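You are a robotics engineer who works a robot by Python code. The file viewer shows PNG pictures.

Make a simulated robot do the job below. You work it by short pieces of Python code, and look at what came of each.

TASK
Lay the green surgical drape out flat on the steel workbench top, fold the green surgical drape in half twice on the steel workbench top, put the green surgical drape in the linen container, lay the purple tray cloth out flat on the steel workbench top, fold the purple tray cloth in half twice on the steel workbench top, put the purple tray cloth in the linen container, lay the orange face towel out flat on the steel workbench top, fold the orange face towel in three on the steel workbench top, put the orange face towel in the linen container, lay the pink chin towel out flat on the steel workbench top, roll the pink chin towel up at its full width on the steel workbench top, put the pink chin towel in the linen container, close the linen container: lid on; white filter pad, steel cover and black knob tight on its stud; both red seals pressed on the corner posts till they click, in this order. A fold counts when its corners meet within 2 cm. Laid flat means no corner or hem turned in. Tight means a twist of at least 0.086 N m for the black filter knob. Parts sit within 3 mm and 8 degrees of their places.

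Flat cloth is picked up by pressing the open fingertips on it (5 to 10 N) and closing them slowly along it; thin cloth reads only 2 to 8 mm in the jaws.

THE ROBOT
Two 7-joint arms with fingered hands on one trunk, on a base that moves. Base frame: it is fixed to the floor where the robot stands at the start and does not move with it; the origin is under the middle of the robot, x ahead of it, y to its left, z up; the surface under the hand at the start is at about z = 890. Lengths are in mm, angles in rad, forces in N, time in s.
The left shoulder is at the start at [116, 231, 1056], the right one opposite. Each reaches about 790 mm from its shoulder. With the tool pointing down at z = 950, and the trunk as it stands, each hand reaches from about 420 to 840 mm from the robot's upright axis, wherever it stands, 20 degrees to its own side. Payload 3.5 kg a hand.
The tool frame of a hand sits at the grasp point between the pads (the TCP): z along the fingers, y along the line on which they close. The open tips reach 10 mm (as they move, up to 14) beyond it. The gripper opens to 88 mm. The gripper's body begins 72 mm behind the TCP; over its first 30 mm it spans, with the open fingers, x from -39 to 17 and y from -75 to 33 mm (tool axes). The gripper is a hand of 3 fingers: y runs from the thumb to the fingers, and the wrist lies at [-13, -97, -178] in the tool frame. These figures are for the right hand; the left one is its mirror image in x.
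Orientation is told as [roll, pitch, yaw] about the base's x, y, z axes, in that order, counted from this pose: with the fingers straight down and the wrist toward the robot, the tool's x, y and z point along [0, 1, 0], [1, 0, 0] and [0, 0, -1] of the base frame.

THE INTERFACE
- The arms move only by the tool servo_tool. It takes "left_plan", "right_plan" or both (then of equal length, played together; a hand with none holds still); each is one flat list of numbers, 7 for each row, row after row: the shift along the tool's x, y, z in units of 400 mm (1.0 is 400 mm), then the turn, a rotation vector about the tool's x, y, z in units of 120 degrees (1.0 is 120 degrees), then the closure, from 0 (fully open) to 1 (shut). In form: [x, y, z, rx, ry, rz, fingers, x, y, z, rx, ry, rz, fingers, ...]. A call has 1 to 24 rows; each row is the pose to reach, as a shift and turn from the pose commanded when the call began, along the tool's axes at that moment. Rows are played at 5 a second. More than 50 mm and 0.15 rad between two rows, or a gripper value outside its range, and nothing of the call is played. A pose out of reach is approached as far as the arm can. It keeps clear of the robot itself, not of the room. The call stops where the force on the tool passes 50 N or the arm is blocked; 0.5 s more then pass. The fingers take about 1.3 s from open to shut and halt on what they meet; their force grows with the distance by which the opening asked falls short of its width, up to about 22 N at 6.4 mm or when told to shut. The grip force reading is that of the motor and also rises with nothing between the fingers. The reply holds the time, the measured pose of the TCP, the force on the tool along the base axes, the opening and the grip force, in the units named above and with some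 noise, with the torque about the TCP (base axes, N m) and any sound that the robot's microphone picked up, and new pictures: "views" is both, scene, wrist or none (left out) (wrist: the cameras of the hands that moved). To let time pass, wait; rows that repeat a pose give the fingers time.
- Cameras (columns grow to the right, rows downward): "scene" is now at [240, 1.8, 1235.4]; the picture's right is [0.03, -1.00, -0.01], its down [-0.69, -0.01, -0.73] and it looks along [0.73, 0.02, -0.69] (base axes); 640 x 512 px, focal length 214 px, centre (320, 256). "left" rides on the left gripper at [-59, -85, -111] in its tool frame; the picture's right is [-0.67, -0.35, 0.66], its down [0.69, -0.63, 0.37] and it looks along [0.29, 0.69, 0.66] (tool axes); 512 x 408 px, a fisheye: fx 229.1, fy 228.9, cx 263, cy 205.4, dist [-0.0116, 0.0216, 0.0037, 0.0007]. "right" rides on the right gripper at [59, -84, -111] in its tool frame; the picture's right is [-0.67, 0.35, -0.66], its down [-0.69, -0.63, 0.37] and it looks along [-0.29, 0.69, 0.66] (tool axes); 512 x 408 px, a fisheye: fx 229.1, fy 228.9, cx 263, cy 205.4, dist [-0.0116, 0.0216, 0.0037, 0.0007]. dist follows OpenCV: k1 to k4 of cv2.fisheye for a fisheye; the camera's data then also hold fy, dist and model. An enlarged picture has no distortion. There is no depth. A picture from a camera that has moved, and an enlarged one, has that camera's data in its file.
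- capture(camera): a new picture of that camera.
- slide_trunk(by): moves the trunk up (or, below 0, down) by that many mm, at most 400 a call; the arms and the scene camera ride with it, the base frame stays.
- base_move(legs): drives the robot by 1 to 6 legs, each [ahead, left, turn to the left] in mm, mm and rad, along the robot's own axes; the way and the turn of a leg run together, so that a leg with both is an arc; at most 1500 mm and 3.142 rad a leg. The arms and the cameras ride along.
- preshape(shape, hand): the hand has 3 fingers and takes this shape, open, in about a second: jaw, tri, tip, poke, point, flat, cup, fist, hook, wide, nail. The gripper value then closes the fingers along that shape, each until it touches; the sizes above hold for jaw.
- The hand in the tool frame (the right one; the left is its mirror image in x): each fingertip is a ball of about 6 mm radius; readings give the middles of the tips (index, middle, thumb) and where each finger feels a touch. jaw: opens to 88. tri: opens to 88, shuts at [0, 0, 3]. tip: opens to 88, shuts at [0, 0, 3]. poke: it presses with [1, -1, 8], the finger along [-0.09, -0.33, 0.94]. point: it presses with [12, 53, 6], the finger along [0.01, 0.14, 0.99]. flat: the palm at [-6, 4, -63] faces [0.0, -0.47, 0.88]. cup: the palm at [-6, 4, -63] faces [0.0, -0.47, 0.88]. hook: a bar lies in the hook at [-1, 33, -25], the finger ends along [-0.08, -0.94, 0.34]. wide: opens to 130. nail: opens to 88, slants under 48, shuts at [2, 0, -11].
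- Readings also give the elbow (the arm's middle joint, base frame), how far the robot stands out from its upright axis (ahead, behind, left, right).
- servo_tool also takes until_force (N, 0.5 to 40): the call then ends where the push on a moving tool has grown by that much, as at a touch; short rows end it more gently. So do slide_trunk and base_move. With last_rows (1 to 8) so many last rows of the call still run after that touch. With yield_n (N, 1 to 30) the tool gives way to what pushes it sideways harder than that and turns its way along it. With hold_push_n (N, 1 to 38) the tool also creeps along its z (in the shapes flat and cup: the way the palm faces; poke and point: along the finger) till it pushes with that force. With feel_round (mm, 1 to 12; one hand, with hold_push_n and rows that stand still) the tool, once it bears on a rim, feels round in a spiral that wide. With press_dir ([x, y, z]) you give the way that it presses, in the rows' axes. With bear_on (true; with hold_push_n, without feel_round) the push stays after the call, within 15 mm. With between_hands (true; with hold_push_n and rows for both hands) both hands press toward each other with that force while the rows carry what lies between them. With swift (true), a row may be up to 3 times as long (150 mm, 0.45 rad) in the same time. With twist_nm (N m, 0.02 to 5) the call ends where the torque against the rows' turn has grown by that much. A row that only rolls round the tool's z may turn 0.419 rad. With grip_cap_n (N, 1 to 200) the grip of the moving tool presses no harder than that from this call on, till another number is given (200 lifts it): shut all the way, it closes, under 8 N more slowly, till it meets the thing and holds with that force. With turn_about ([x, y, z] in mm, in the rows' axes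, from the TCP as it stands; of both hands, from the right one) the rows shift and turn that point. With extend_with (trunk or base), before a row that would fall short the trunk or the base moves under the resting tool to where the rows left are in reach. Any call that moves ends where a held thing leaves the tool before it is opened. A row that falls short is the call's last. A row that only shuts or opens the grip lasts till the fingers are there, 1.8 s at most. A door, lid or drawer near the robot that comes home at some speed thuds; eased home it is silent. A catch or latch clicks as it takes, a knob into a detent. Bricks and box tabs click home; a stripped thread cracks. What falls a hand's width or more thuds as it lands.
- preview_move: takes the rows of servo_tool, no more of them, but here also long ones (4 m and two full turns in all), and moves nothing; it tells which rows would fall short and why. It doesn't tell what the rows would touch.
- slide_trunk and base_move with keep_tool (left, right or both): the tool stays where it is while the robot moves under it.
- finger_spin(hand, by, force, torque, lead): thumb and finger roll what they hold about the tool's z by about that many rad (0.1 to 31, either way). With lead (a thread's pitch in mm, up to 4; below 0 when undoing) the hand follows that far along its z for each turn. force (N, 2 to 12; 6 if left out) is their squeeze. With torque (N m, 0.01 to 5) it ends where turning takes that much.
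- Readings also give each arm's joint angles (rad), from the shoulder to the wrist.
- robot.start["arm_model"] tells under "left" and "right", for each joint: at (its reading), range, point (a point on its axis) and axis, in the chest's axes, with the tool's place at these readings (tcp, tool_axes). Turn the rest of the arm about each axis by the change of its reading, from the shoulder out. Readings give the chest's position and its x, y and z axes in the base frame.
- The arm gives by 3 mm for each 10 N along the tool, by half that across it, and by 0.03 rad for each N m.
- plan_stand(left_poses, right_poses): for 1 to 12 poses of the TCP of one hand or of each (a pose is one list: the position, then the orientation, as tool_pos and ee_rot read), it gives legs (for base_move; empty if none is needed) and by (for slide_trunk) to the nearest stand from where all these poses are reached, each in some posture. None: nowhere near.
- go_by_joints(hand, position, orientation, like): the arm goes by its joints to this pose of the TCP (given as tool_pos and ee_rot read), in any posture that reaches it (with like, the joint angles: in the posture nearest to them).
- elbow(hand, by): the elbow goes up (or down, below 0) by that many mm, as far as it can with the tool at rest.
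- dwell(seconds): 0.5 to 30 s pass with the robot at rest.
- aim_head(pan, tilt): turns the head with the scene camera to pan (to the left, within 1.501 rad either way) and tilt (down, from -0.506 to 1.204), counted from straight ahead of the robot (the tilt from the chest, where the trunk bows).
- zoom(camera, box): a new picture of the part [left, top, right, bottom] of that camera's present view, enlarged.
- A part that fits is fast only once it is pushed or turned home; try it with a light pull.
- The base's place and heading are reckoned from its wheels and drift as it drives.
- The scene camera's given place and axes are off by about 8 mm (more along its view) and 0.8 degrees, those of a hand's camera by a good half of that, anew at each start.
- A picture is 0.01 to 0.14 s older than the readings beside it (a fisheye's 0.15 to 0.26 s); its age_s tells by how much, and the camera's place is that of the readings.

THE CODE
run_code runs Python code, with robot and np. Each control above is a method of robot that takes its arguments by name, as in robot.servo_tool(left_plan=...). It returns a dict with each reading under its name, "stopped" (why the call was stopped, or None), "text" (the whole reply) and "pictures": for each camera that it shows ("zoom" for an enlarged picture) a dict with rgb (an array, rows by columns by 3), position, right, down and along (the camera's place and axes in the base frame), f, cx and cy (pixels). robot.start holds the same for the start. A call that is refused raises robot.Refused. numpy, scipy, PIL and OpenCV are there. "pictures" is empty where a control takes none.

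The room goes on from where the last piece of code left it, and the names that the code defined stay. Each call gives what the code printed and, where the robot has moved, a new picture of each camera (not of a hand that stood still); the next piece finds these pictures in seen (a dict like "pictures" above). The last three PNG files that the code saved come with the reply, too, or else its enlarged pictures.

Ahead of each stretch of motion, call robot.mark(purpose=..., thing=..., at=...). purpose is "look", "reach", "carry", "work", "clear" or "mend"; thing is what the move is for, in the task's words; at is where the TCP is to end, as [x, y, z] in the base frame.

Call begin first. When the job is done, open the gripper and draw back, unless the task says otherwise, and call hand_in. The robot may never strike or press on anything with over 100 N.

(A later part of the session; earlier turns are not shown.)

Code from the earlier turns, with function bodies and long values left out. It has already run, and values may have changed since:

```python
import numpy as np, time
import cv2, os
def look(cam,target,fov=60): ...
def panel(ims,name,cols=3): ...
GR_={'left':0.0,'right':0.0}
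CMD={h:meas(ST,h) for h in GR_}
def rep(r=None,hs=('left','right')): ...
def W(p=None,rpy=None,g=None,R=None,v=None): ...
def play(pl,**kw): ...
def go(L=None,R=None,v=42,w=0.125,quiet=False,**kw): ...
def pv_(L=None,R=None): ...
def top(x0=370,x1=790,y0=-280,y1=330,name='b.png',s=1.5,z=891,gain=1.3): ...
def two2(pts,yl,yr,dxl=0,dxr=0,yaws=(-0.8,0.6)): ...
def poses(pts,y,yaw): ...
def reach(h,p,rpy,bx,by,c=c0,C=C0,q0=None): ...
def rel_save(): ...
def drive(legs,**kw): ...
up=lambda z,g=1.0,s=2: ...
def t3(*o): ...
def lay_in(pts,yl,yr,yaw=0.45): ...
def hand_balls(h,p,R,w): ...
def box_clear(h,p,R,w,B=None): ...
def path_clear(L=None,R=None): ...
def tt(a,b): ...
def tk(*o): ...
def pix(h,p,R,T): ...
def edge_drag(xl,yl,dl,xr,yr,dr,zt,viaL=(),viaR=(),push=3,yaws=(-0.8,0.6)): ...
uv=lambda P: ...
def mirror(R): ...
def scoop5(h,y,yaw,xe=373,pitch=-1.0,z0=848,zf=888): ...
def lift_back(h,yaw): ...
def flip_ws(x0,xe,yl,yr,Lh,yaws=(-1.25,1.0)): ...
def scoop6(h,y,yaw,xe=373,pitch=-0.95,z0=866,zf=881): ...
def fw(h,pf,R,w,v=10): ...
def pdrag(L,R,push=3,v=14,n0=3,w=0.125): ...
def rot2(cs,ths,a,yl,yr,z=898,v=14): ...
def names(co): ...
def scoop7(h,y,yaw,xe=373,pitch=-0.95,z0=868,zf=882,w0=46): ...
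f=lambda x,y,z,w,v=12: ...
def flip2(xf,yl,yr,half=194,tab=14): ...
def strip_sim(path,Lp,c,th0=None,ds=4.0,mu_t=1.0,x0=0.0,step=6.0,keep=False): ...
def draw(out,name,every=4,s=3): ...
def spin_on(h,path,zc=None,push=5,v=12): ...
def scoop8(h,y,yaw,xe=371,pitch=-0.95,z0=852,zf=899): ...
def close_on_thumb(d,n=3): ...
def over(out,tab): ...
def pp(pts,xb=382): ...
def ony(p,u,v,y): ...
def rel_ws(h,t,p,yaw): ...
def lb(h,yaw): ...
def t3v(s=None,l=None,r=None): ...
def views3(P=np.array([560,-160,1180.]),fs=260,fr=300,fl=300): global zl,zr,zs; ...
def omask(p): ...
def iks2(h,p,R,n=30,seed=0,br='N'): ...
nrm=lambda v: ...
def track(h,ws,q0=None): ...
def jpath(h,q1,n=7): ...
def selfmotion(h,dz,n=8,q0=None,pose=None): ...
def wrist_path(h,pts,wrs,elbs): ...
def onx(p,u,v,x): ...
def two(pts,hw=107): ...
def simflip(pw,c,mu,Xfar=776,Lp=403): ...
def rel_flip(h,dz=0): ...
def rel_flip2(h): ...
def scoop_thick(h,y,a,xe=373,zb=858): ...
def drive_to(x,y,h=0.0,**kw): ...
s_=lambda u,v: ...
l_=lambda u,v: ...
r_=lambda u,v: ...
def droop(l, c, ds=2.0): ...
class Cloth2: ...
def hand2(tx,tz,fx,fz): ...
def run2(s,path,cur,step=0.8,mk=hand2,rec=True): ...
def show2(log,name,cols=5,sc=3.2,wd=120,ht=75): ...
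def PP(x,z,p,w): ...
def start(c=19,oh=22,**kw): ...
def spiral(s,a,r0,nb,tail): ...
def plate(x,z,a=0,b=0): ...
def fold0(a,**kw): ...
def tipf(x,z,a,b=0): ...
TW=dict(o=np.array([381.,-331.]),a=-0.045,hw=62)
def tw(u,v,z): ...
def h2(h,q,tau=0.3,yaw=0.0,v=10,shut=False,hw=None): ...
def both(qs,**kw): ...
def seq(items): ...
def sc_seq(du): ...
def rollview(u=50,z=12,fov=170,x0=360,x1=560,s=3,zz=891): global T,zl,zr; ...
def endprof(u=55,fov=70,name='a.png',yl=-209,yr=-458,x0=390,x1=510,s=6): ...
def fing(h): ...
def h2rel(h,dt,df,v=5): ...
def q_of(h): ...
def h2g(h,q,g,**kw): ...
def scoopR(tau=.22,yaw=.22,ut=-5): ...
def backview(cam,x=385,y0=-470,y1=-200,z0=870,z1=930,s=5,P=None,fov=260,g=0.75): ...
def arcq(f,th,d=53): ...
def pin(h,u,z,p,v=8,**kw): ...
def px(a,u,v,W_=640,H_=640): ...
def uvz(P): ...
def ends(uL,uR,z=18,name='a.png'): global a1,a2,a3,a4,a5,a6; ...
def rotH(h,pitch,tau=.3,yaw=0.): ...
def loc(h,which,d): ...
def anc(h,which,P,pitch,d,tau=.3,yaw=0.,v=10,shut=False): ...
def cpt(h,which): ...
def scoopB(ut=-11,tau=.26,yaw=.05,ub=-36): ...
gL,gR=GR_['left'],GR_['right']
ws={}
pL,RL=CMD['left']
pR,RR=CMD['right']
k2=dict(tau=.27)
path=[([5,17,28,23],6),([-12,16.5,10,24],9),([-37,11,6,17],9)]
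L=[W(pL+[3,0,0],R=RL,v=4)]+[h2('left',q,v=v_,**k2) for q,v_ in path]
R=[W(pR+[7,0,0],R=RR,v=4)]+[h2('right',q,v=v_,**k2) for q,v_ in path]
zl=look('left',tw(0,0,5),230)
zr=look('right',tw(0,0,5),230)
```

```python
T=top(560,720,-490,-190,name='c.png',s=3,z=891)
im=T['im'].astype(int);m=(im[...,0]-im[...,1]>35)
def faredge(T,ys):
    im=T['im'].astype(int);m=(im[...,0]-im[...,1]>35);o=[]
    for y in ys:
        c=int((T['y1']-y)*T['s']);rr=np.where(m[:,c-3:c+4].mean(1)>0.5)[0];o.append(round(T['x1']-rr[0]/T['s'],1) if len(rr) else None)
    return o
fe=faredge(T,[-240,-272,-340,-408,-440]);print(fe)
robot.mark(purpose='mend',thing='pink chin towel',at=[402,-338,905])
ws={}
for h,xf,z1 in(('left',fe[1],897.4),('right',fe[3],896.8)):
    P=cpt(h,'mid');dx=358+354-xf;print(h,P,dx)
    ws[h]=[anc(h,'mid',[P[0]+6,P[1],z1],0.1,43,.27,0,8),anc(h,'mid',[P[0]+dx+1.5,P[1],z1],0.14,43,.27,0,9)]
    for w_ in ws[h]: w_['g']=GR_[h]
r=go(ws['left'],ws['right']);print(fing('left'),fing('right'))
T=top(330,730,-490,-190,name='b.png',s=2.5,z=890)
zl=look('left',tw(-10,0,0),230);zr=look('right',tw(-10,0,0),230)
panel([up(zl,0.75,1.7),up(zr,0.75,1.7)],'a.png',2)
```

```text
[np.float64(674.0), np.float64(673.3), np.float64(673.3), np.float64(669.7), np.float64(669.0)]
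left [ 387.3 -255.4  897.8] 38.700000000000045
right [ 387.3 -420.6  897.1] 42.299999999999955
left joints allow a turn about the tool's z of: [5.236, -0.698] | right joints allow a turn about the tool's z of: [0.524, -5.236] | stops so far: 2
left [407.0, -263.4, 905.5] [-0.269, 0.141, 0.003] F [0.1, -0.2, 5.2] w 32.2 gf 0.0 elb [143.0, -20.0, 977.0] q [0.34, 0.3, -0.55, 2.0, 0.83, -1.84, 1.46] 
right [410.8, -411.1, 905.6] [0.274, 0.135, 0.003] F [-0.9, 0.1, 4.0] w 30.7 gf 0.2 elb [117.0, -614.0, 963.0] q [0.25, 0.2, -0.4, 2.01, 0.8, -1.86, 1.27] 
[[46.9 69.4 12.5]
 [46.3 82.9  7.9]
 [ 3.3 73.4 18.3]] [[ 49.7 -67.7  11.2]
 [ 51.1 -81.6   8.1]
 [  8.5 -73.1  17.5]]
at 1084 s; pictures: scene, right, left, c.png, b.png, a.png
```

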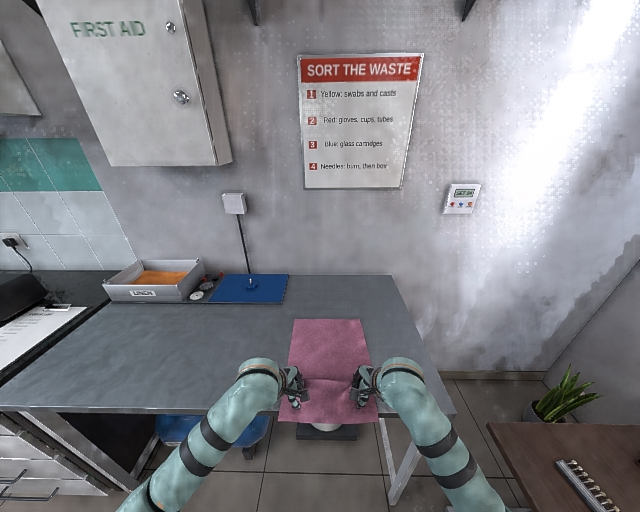

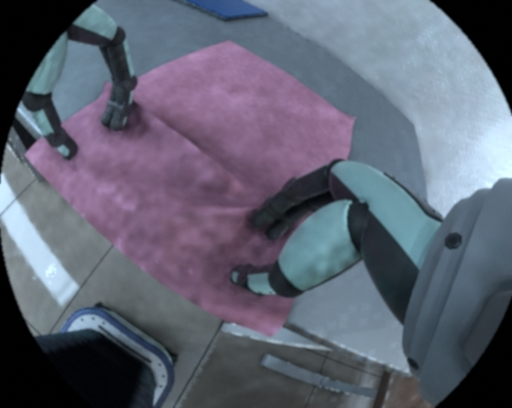

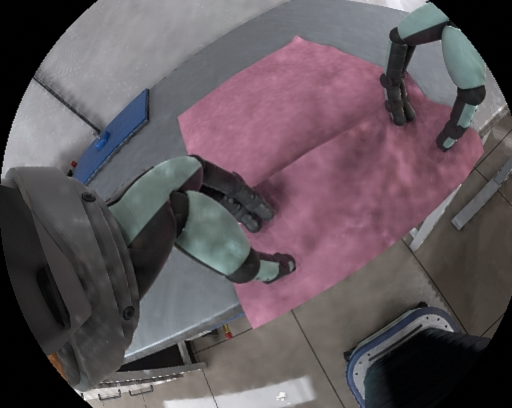

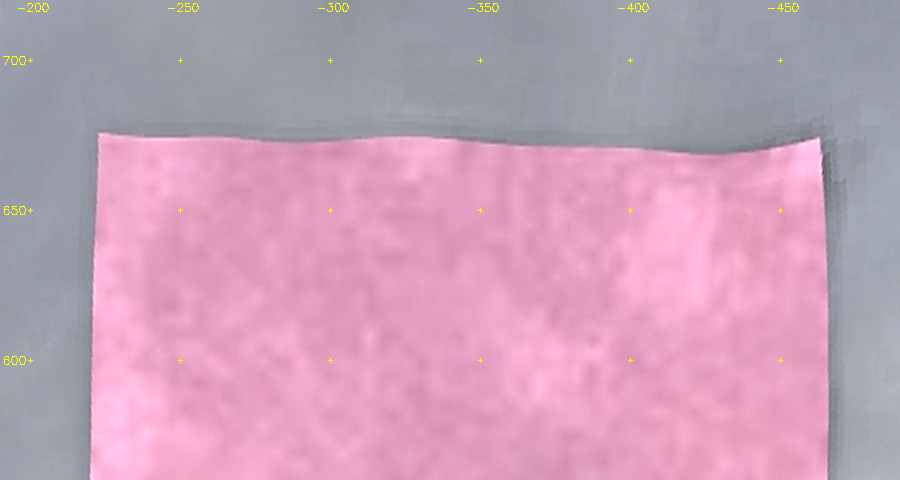

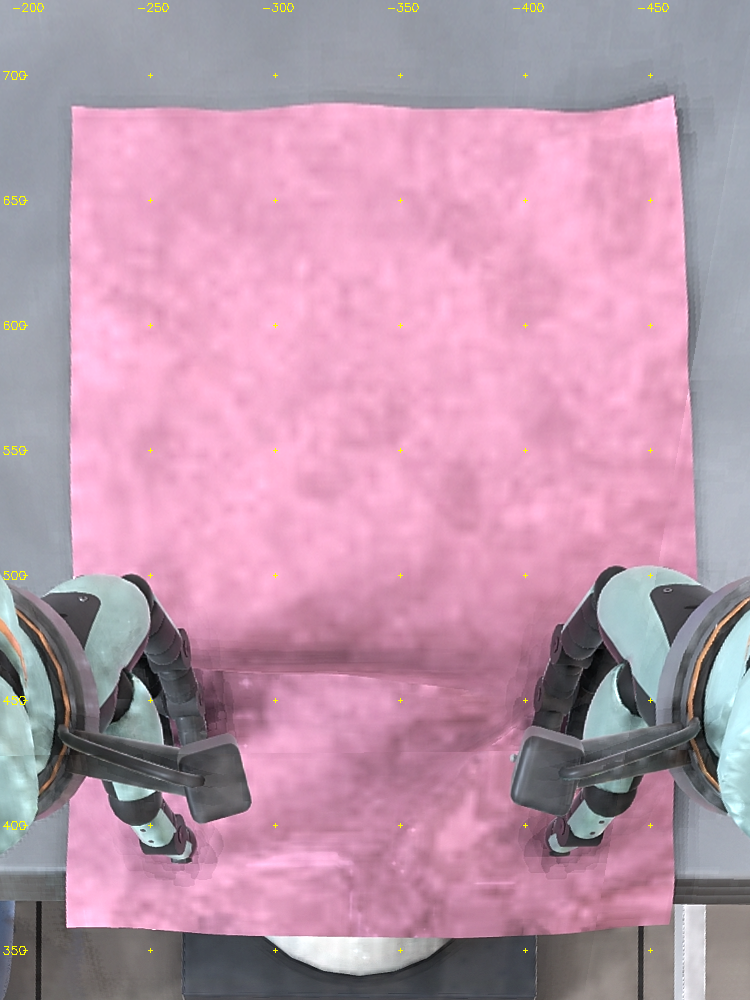

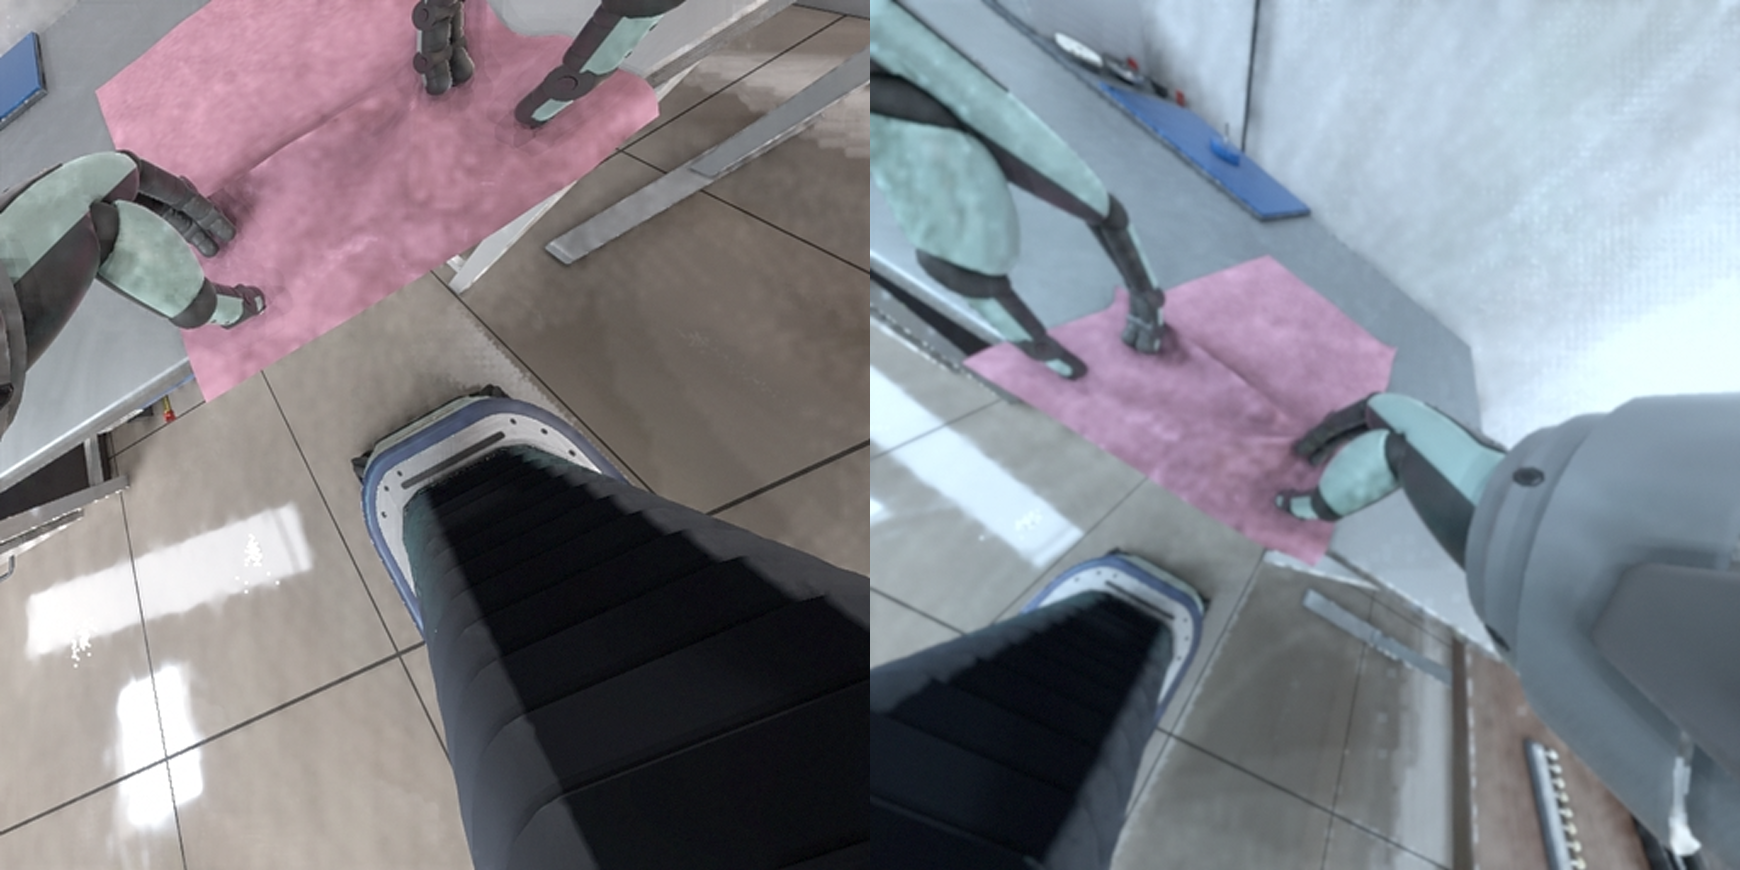

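```python
ws={}
for h,z1,y_ in(('left',897.4,-262),('right',896.8,-414)):
    P=cpt(h,'mid')
    ws[h]=[anc(h,'mid',[P[0]-2,P[1],z1+22],0.14,43,.27,0,12),anc(h,'mid',[P[0]+35,y_,z1+34],0.2,43,.27,0,20),anc(h,'mid',[548,y_,z1+16],0.3,43,.27,0,24),anc(h,'mid',[556,y_,z1+0.6],0.3,43,.27,0,7),anc(h,'mid',[558,y_,z1+0.6],0.3,43,.27,0,3),anc(h,'mid',[582,y_,z1+0.6],0.3,43,.27,0,8)]
    for w_ in ws[h]: w_['g']=GR_[h]
print(pv_(ws['left'],ws['right']))
r=go(ws['left'],ws['right']);print(fing('left'),fing('right'))
T=top(330,740,-490,-190,name='b.png',s=2.5,z=890);print(faredge(T,[-240,-272,-340,-408,-440]))
```

```text
(True, 15, 'every row is in reach')
left joints allow a turn about the tool's z of: [1.222, -1.047] | right joints allow a turn about the tool's z of: [1.222, -1.222] | stops so far: 2
left [564.5, -268.5, 907.0] [-0.266, 0.3, 0.006] F [-0.5, 0.0, 2.1] w 32.2 gf 0.1 elb [270.0, -68.0, 1064.0] q [0.83, 0.22, -0.45, 1.19, 1.02, -1.62, 1.18] 
right [563.2, -406.2, 908.8] [0.275, 0.3, 0.001] F [0.2, -0.3, 1.4] w 30.3 gf 0.3 elb [264.0, -590.0, 1058.0] q [0.8, 0.22, -0.37, 1.21, 1.01, -1.66, 1.12] 
[[203.5  64.4  10.7]
 [201.5  77.3   6.2]
 [161.4  68.2  23.3]] [[201.  -62.9  11.2]
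 [201.1 -76.2   7.8]
 [161.4 -68.2  24.2]]
[np.float64(710.4), np.float64(709.6), np.float64(712.0), np.float64(709.2), np.float64(710.4)]
at 1088 s; pictures: scene, right, left, b.png
```

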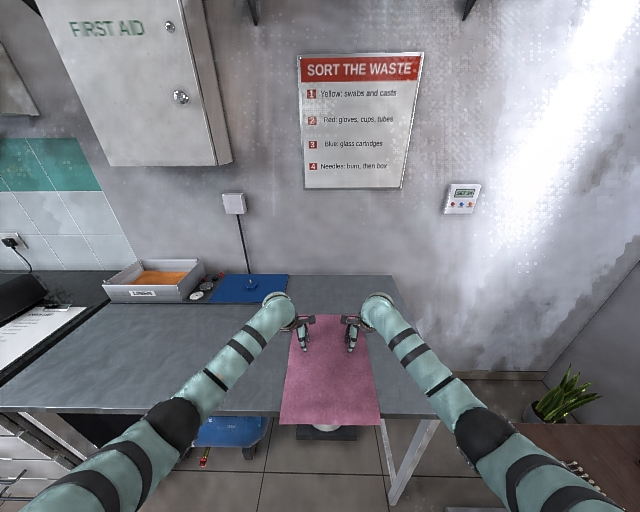

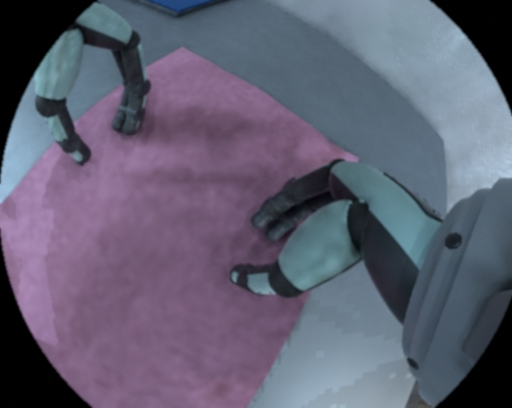

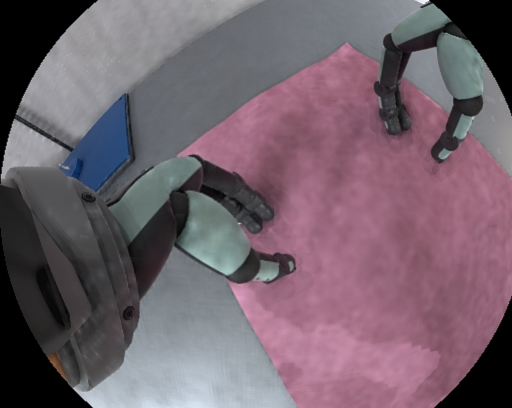

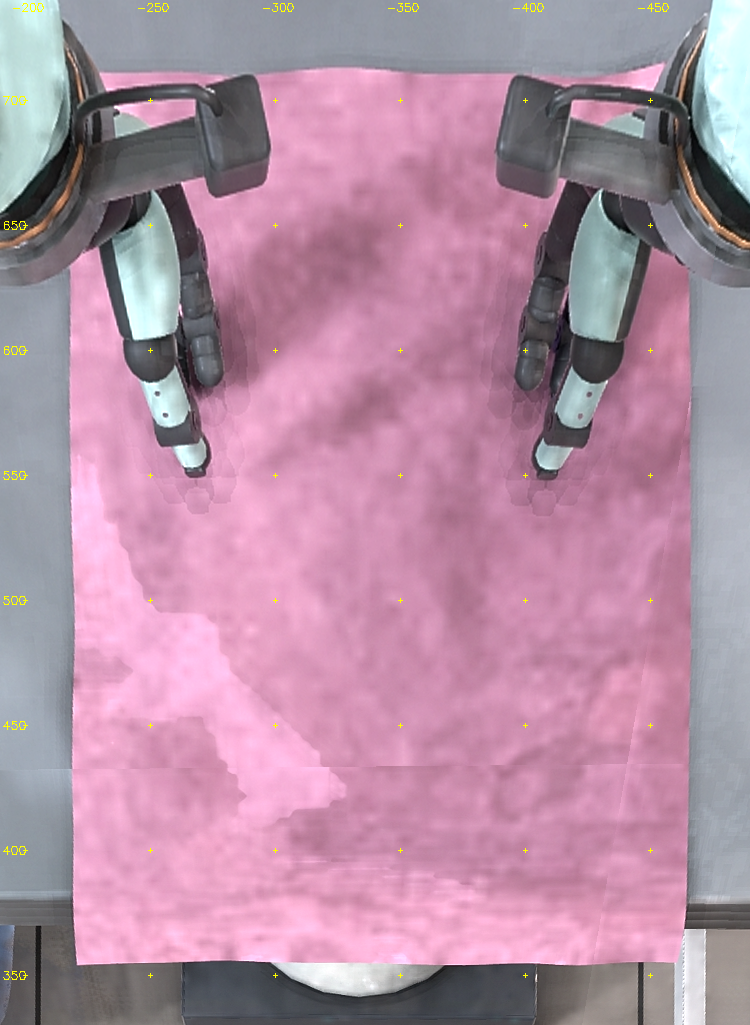

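```python
TW.update(o=np.array([381.,-342.0]),a=0.0,hw=66)
robot.mark(purpose='reach',thing='pink chin towel',at=[374,-342,905])
L,R=seq([([150,34,192,26],dict(v=14,tau=.27)),([10,26,58,34],dict(v=38,tau=.27))]+scoopB(ut=-13,tau=.27,ub=-39))
r=go(L,R)
print(fing('left'),fing('right'))
T=top(330,480,-490,-190,name='b.png',s=3.3,z=897)
a1=look('left',tw(-6,66,8),130);a4=look('right',tw(-6,-66,8),130)
panel([cv2.resize(np.array(up(a,0.7,1.2)),(700,700)) for a in (a1,a4)],'a.png',2)
```

```text
left joints allow a turn about the tool's z of: [3.316, -0.698] | right joints allow a turn about the tool's z of: [0.349, -3.491] | stops so far: 2
left [376.1, -274.1, 904.6] [-0.268, -0.879, -0.054] F [-0.2, 0.5, -0.3] w 23.1 gf 0.0 elb [24.0, 25.0, 976.0] q [-0.02, 0.47, -0.92, 1.97, -1.11, -0.83, 1.96] 
right [375.5, -407.9, 904.3] [0.273, -0.888, 0.048] F [1.0, -0.9, 0.2] w 19.5 gf 2.7 elb [-56.0, -632.0, 963.0] q [-0.28, 0.27, -0.6, 1.98, -1.4, -0.35, 1.79] 
[[  7.4  61.4  27.6]
 [ 10.1  74.4  25.3]
 [-14.7  68.6   0.9]] [[  4.9 -60.3  26.1]
 [  8.3 -74.5  23.5]
 [-14.3 -65.9   1.9]]
at 1092 s; pictures: scene, right, left, b.png, a.png
```

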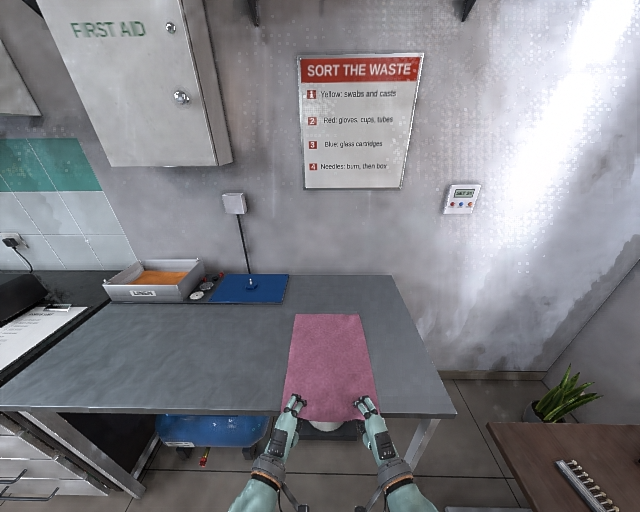

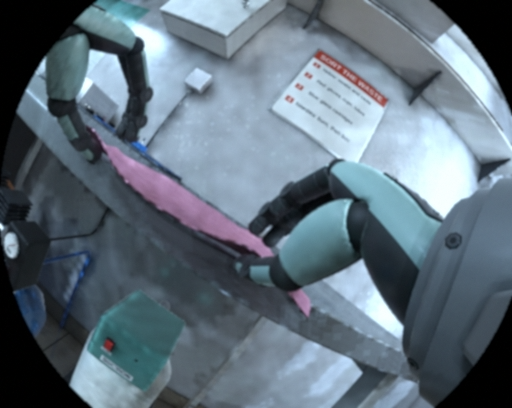

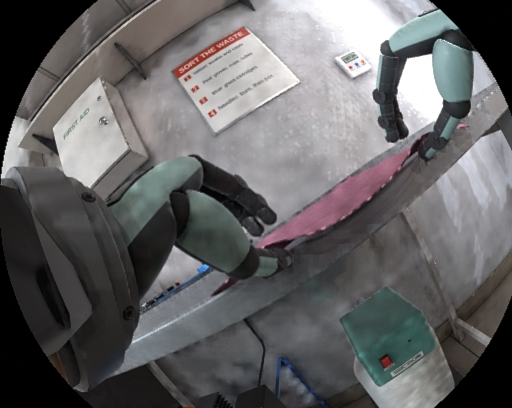

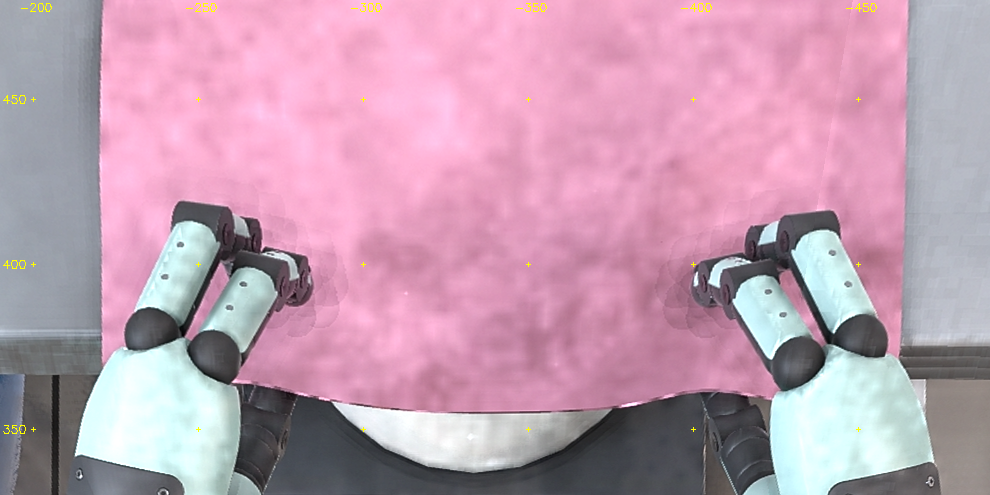

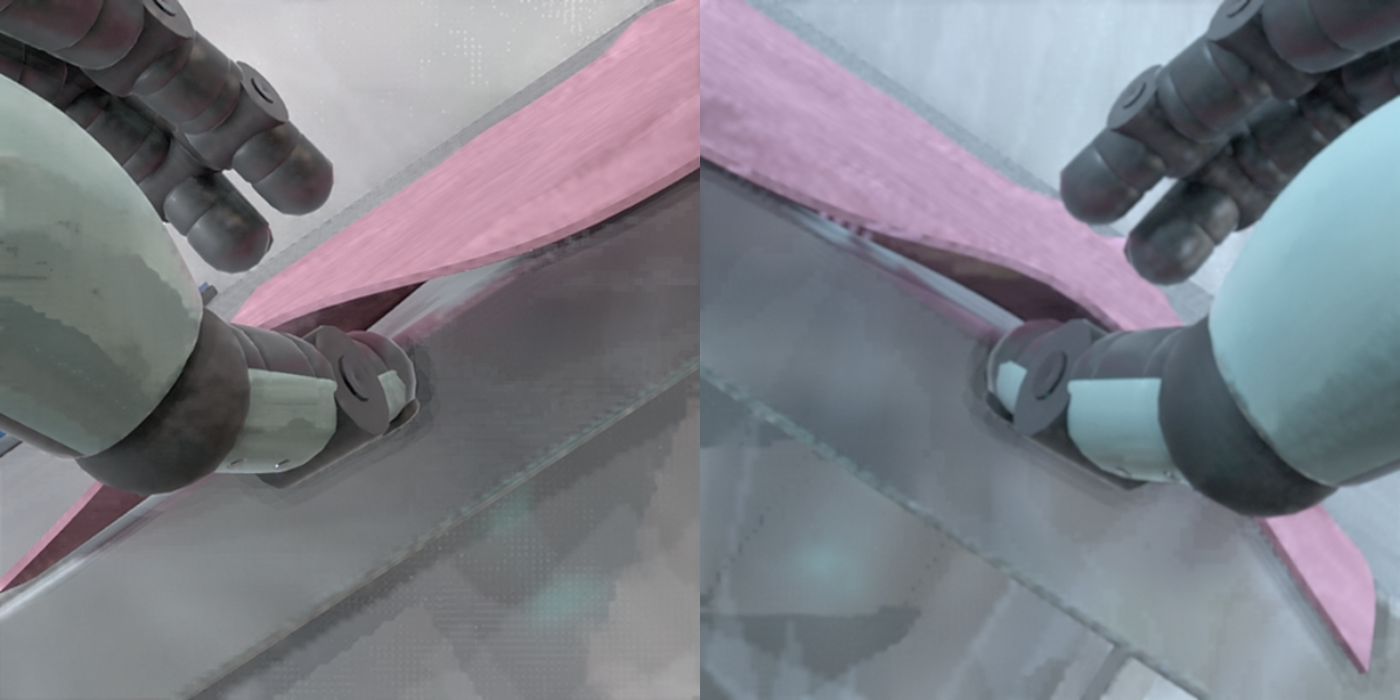

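```python
robot.mark(purpose='work',thing='pink chin towel',at=[420,-342,912])
pl={}
for h in('left','right'):
    p,Rm=CMD[h];pl[h]=[(p+[-2,0,-1],Rm,GR_[h]),(p+[-2.5,0,-1.5],Rm,1.0)]+[(p+[-2.5,0,-1.5],Rm,1.0)]*3
r=play(pl);rep(r,['left','right']);print(fing('left'),fing('right'))
path=((4,24,-.45,.03,67.5),(17,32,0.0,0,68.5),(30,30,.35,0,68.5))
L=[pin('left',u,z,p,tau=.26,yaw=y_,hw=hw_) for u,z,p,y_,hw_ in path]
R=[pin('right',u,z,p,tau=.22,yaw=y_,hw=hw_) for u,z,p,y_,hw_ in path]
r=go(L,R)
print(fing('left'),fing('right'))
ends(22,22,z=15)
T=top(350,500,-490,-190,name='b.png',s=3.5,z=905)
```

```text
left joints allow a turn about the tool's z of: [3.316, -0.698] | right joints allow a turn about the tool's z of: [0.349, -3.491] | stops so far: 2
left [373.4, -274.5, 902.4] [-0.267, -0.881, -0.056] F [-0.2, -0.2, 0.5] w 0.0 gf 13.2 elb [22.0, 28.0, 971.0] q [-0.03, 0.47, -0.93, 1.97, -1.13, -0.83, 1.97] 
right [374.5, -409.2, 902.5] [0.272, -0.89, 0.046] F [-0.7, 0.4, 0.8] w 0.0 gf 12.9 elb [-56.0, -632.0, 963.0] q [-0.28, 0.27, -0.6, 1.98, -1.42, -0.36, 1.81] 
[[-5.8 60.3 14.3]
 [ 0.3 76.2  9.9]
 [-7.3 68.3  6.3]] [[ -4.9 -63.   13.2]
 [  0.7 -73.5  10.6]
 [ -9.6 -66.1   5. ]]
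left joints allow a turn about the tool's z of: [2.793, -0.524] | right joints allow a turn about the tool's z of: [0.524, -2.618] | stops so far: 2
left [411.9, -273.6, 919.7] [-0.258, 0.351, -0.005] F [-0.8, -1.7, -0.1] w 0.0 gf 13.0 elb [180.0, -53.0, 990.0] q [0.46, 0.21, -0.45, 1.88, 1.14, -2.16, 1.59] 
right [414.5, -410.5, 920.8] [0.225, 0.35, 0.001] F [1.7, 2.5, 0.0] w 0.0 gf 12.7 elb [172.0, -606.0, 984.0] q [0.42, 0.2, -0.38, 1.9, 1.15, -2.23, 1.53] 
[[32.4 61.3 28.8]
 [30.1 77.6 22.6]
 [25.4 70.  28.7]] [[ 34.6 -63.7  29.8]
 [ 33.1 -75.4  24.6]
 [ 25.9 -67.4  31.1]]
at 1098 s; pictures: scene, right, left, a.png, b.png
```

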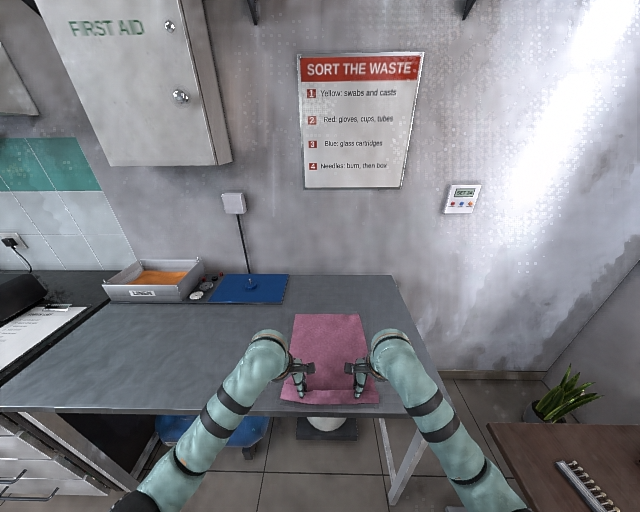

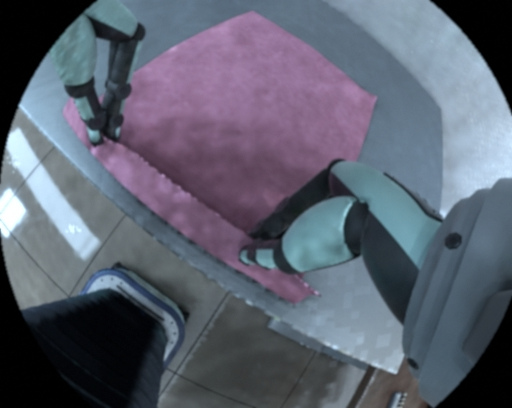

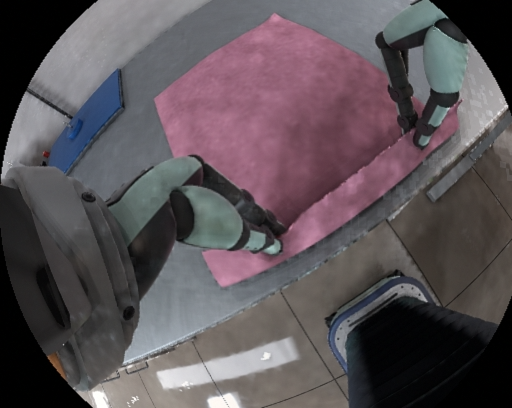

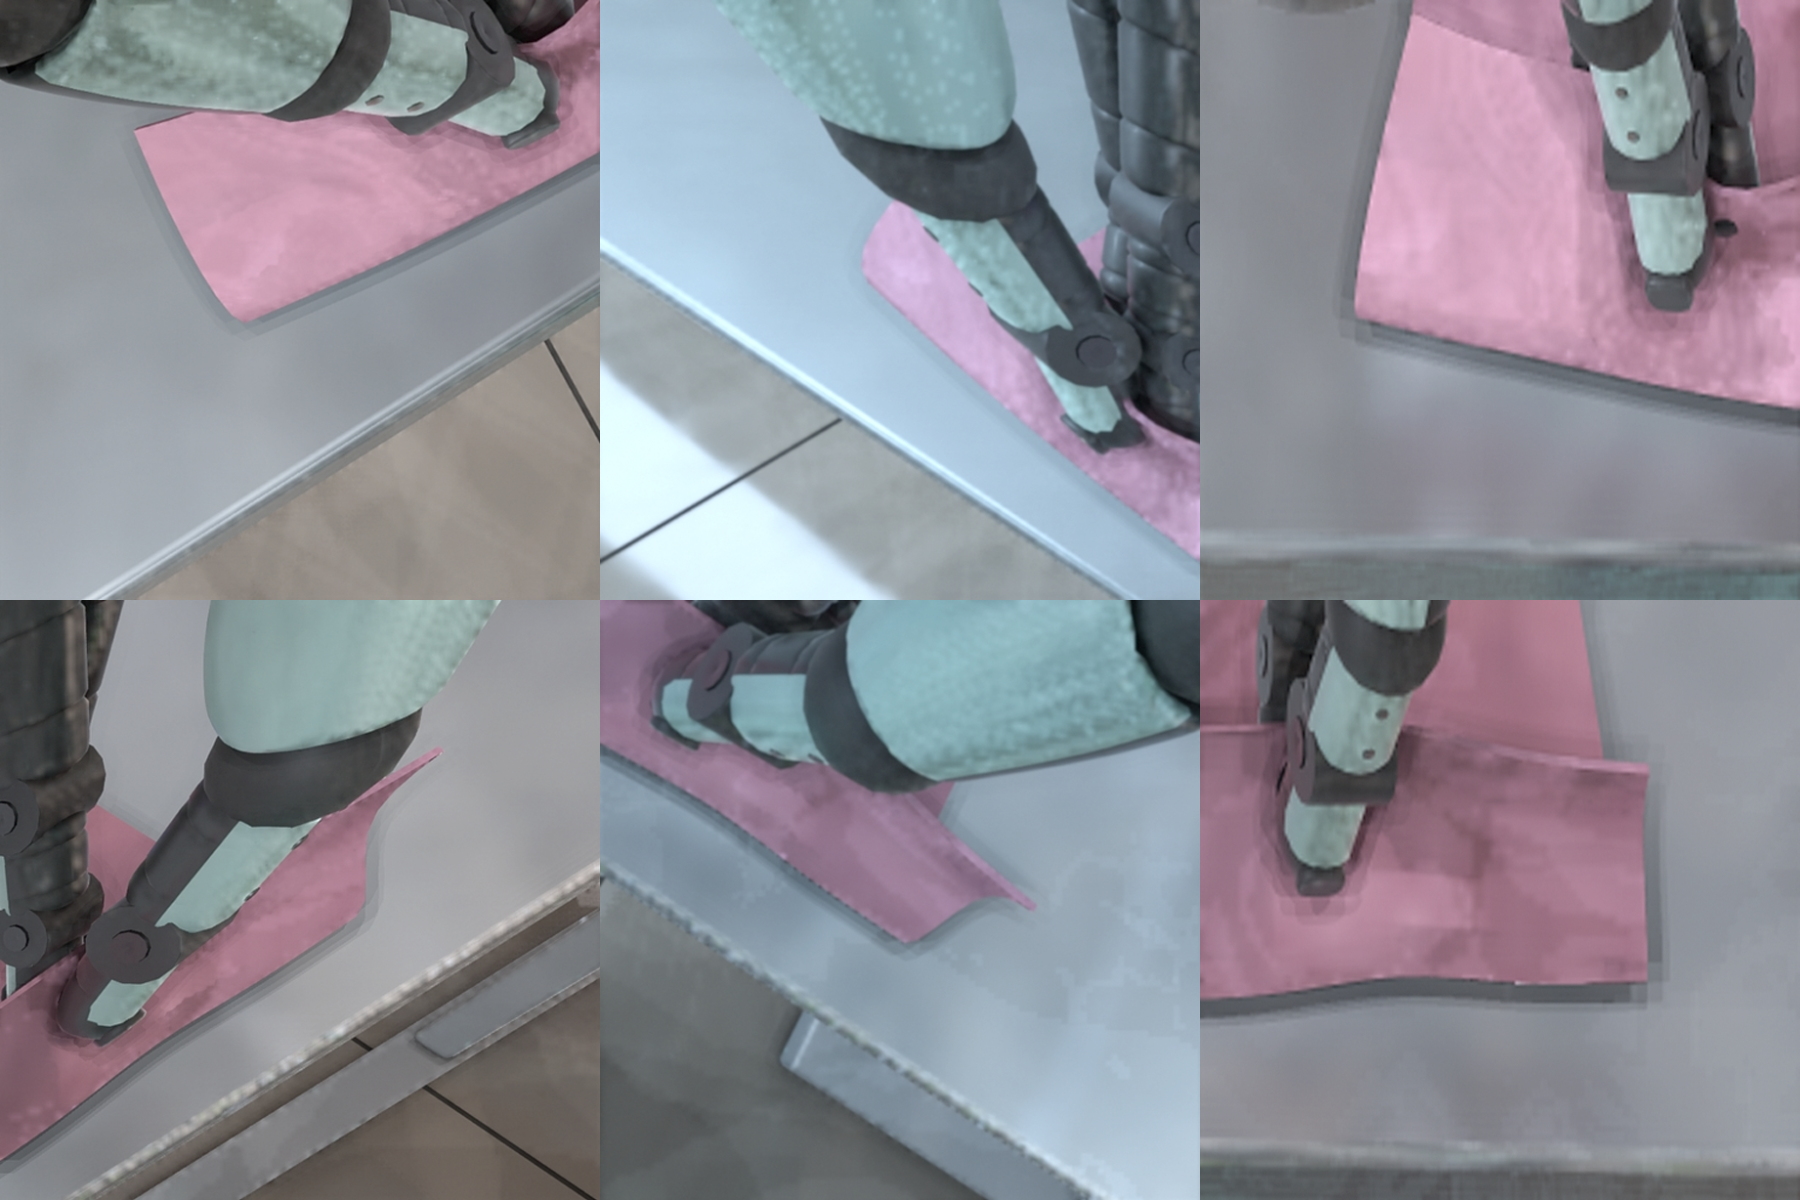

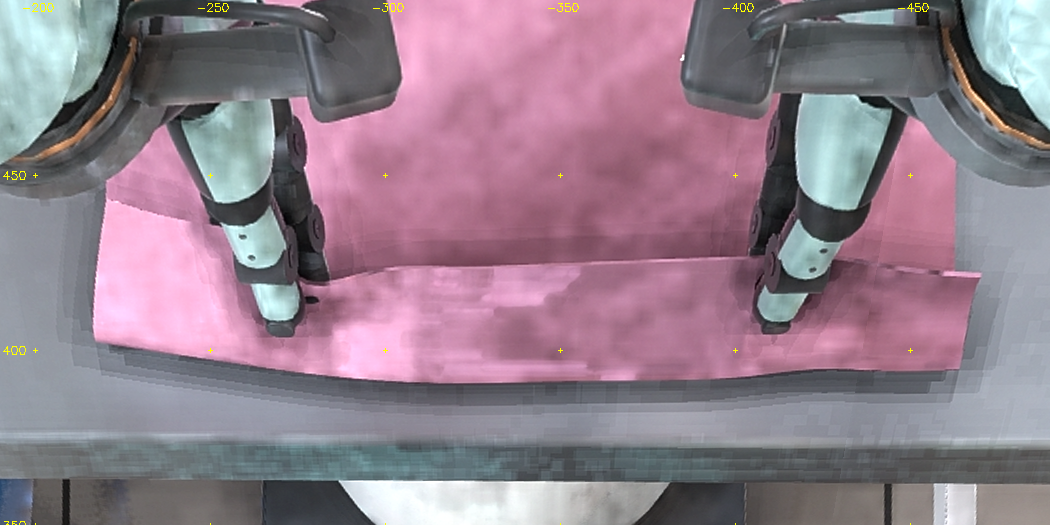

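```python
L=[pin('left',39,21,.62,tau=.26,hw=68.2,v=6)]
R=[pin('right',40,21,.62,tau=.26,yaw=.15,hw=68.2,v=6)]
r=go(L,R)
print(fing('left'),fing('right'))
T=top(350,500,-490,-190,name='c.png',s=3.5,z=903)
L=[h2('left',q,v=v_,tau=.26,hw=hw_) for q,v_,hw_ in (([38,21,55,16],5,68.5),([45,15.5,68,16],5,70),([47,12.5,72,17],4,71.5))]
R=[h2('right',q,v=v_,tau=.26,yaw=y_,hw=hw_) for q,v_,y_,hw_ in (([39,21,56,16],5,.12,68.5),([46,15.5,69,16],5,.05,70),([48,12,73,17],4,0,71.5))]
r=go(L,R)
print(fing('left'),fing('right'))
zl=look('left',tw(40,0,10),220);zr=look('right',tw(40,0,10),220)
panel([up(zl,0.75,1.7),up(zr,0.75,1.7)],'a.png',2)
T=top(370,540,-490,-190,name='b.png',s=3.3,z=895)
```

```text
left joints allow a turn about the tool's z of: [2.094, -1.571] | right joints allow a turn about the tool's z of: [1.571, -1.92] | stops so far: 2
left [422.9, -272.7, 910.1] [-0.258, 0.62, 0.006] F [-0.2, -3.8, 0.3] w 0.0 gf 13.2 elb [222.0, -52.0, 1018.0] q [0.61, 0.23, -0.45, 1.61, 1.46, -2.27, 1.71] 
right [424.0, -410.0, 911.8] [0.266, 0.62, 0.154] F [-0.5, 2.0, 0.1] w 0.0 gf 13.2 elb [218.0, -610.0, 1015.0] q [0.6, 0.24, -0.38, 1.6, 1.51, -2.33, 1.53] 
[[42.9 62.3 18.9]
 [38.9 78.5 13.5]
 [36.4 69.9 20.6]] [[ 42.9 -63.2  20.8]
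 [ 41.4 -74.9  15. ]
 [ 35.4 -67.9  24.2]]
left joints allow a turn about the tool's z of: [1.222, -0.698] | right joints allow a turn about the tool's z of: [0.698, -1.047] | stops so far: 2
left [441.8, -268.5, 905.2] [-0.257, -0.176, 0.001] F [0.2, 0.3, -0.4] w 13.3 gf 0.0 elb [134.0, 2.0, 986.0] q [0.32, 0.39, -0.69, 2.0, 0.41, -1.44, 1.4] 
right [441.5, -413.6, 905.6] [0.267, -0.194, 0.002] F [0.1, -0.2, 0.0] w 13.2 gf 0.1 elb [101.0, -649.0, 972.0] q [0.21, 0.33, -0.53, 2.02, 0.41, -1.37, 1.18] 
[[73.9 67.5 17.7]
 [72.4 82.4 13.1]
 [50.  73.7 13. ]] [[ 72.1 -65.5  17.9]
 [ 74.1 -78.9  14.1]
 [ 47.7 -70.6  11.9]]
at 1101 s; pictures: scene, right, left, c.png, a.png, b.png
```

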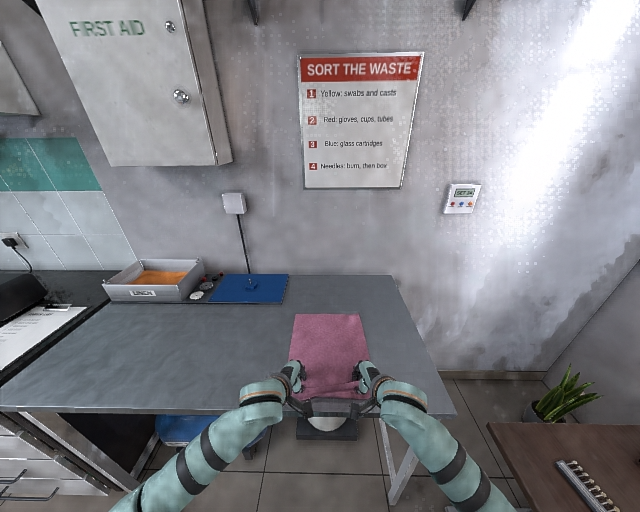

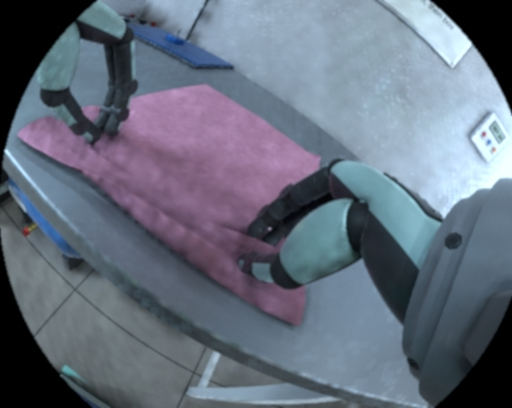

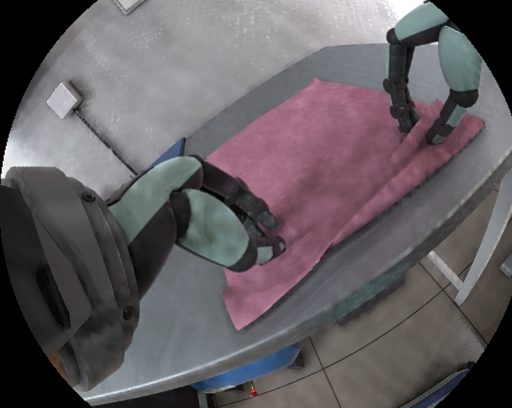

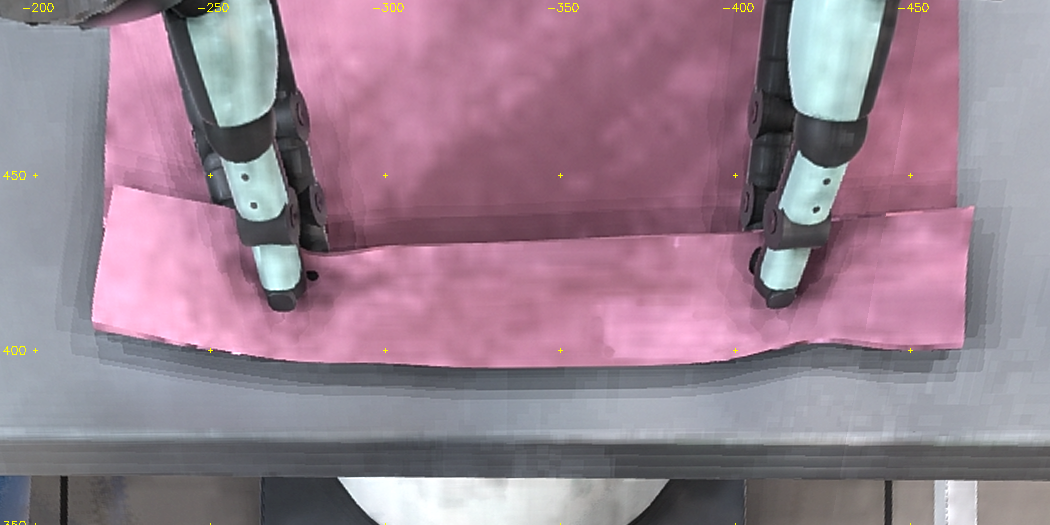

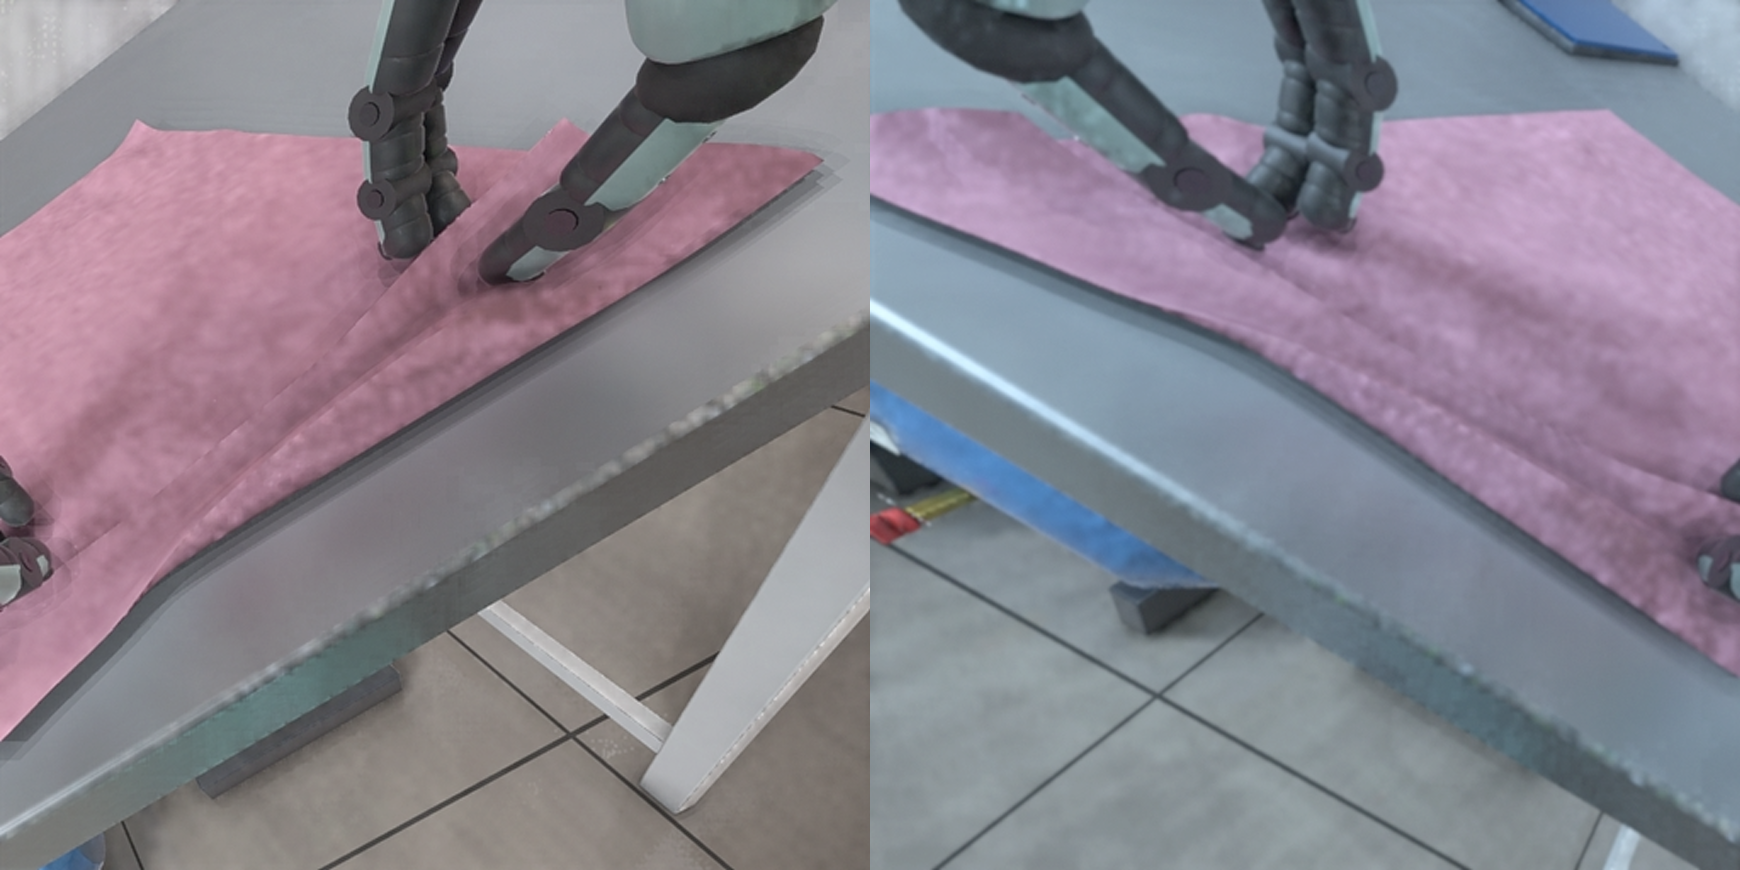

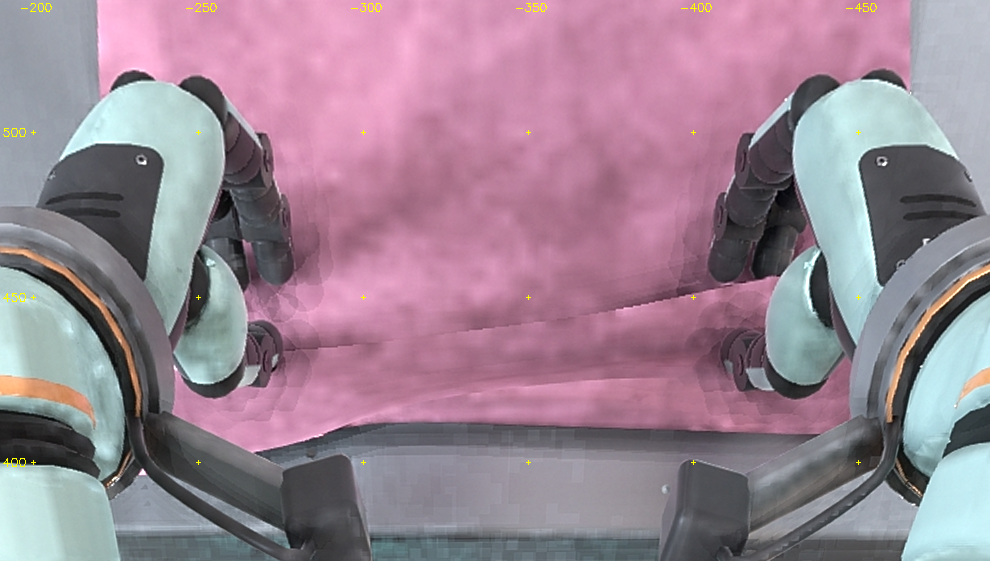

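```python
a1=look('left',tw(35,95,6),170);a2=look('right',tw(45,95,8),90)
panel([cv2.resize(np.array(up(a,0.7,1.2)),(900,900)) for a in (a1,a2)],'a.png',2)
T=top(370,740,-490,-190,name='b.png',s=2.5,z=891);print(faredge(T,[-240,-272,-340,-408,-440]))
```

```text
[np.float64(710.8), np.float64(710.8), np.float64(712.8), np.float64(710.4), np.float64(711.6)]
at 1101 s; pictures: a.png, b.png
```

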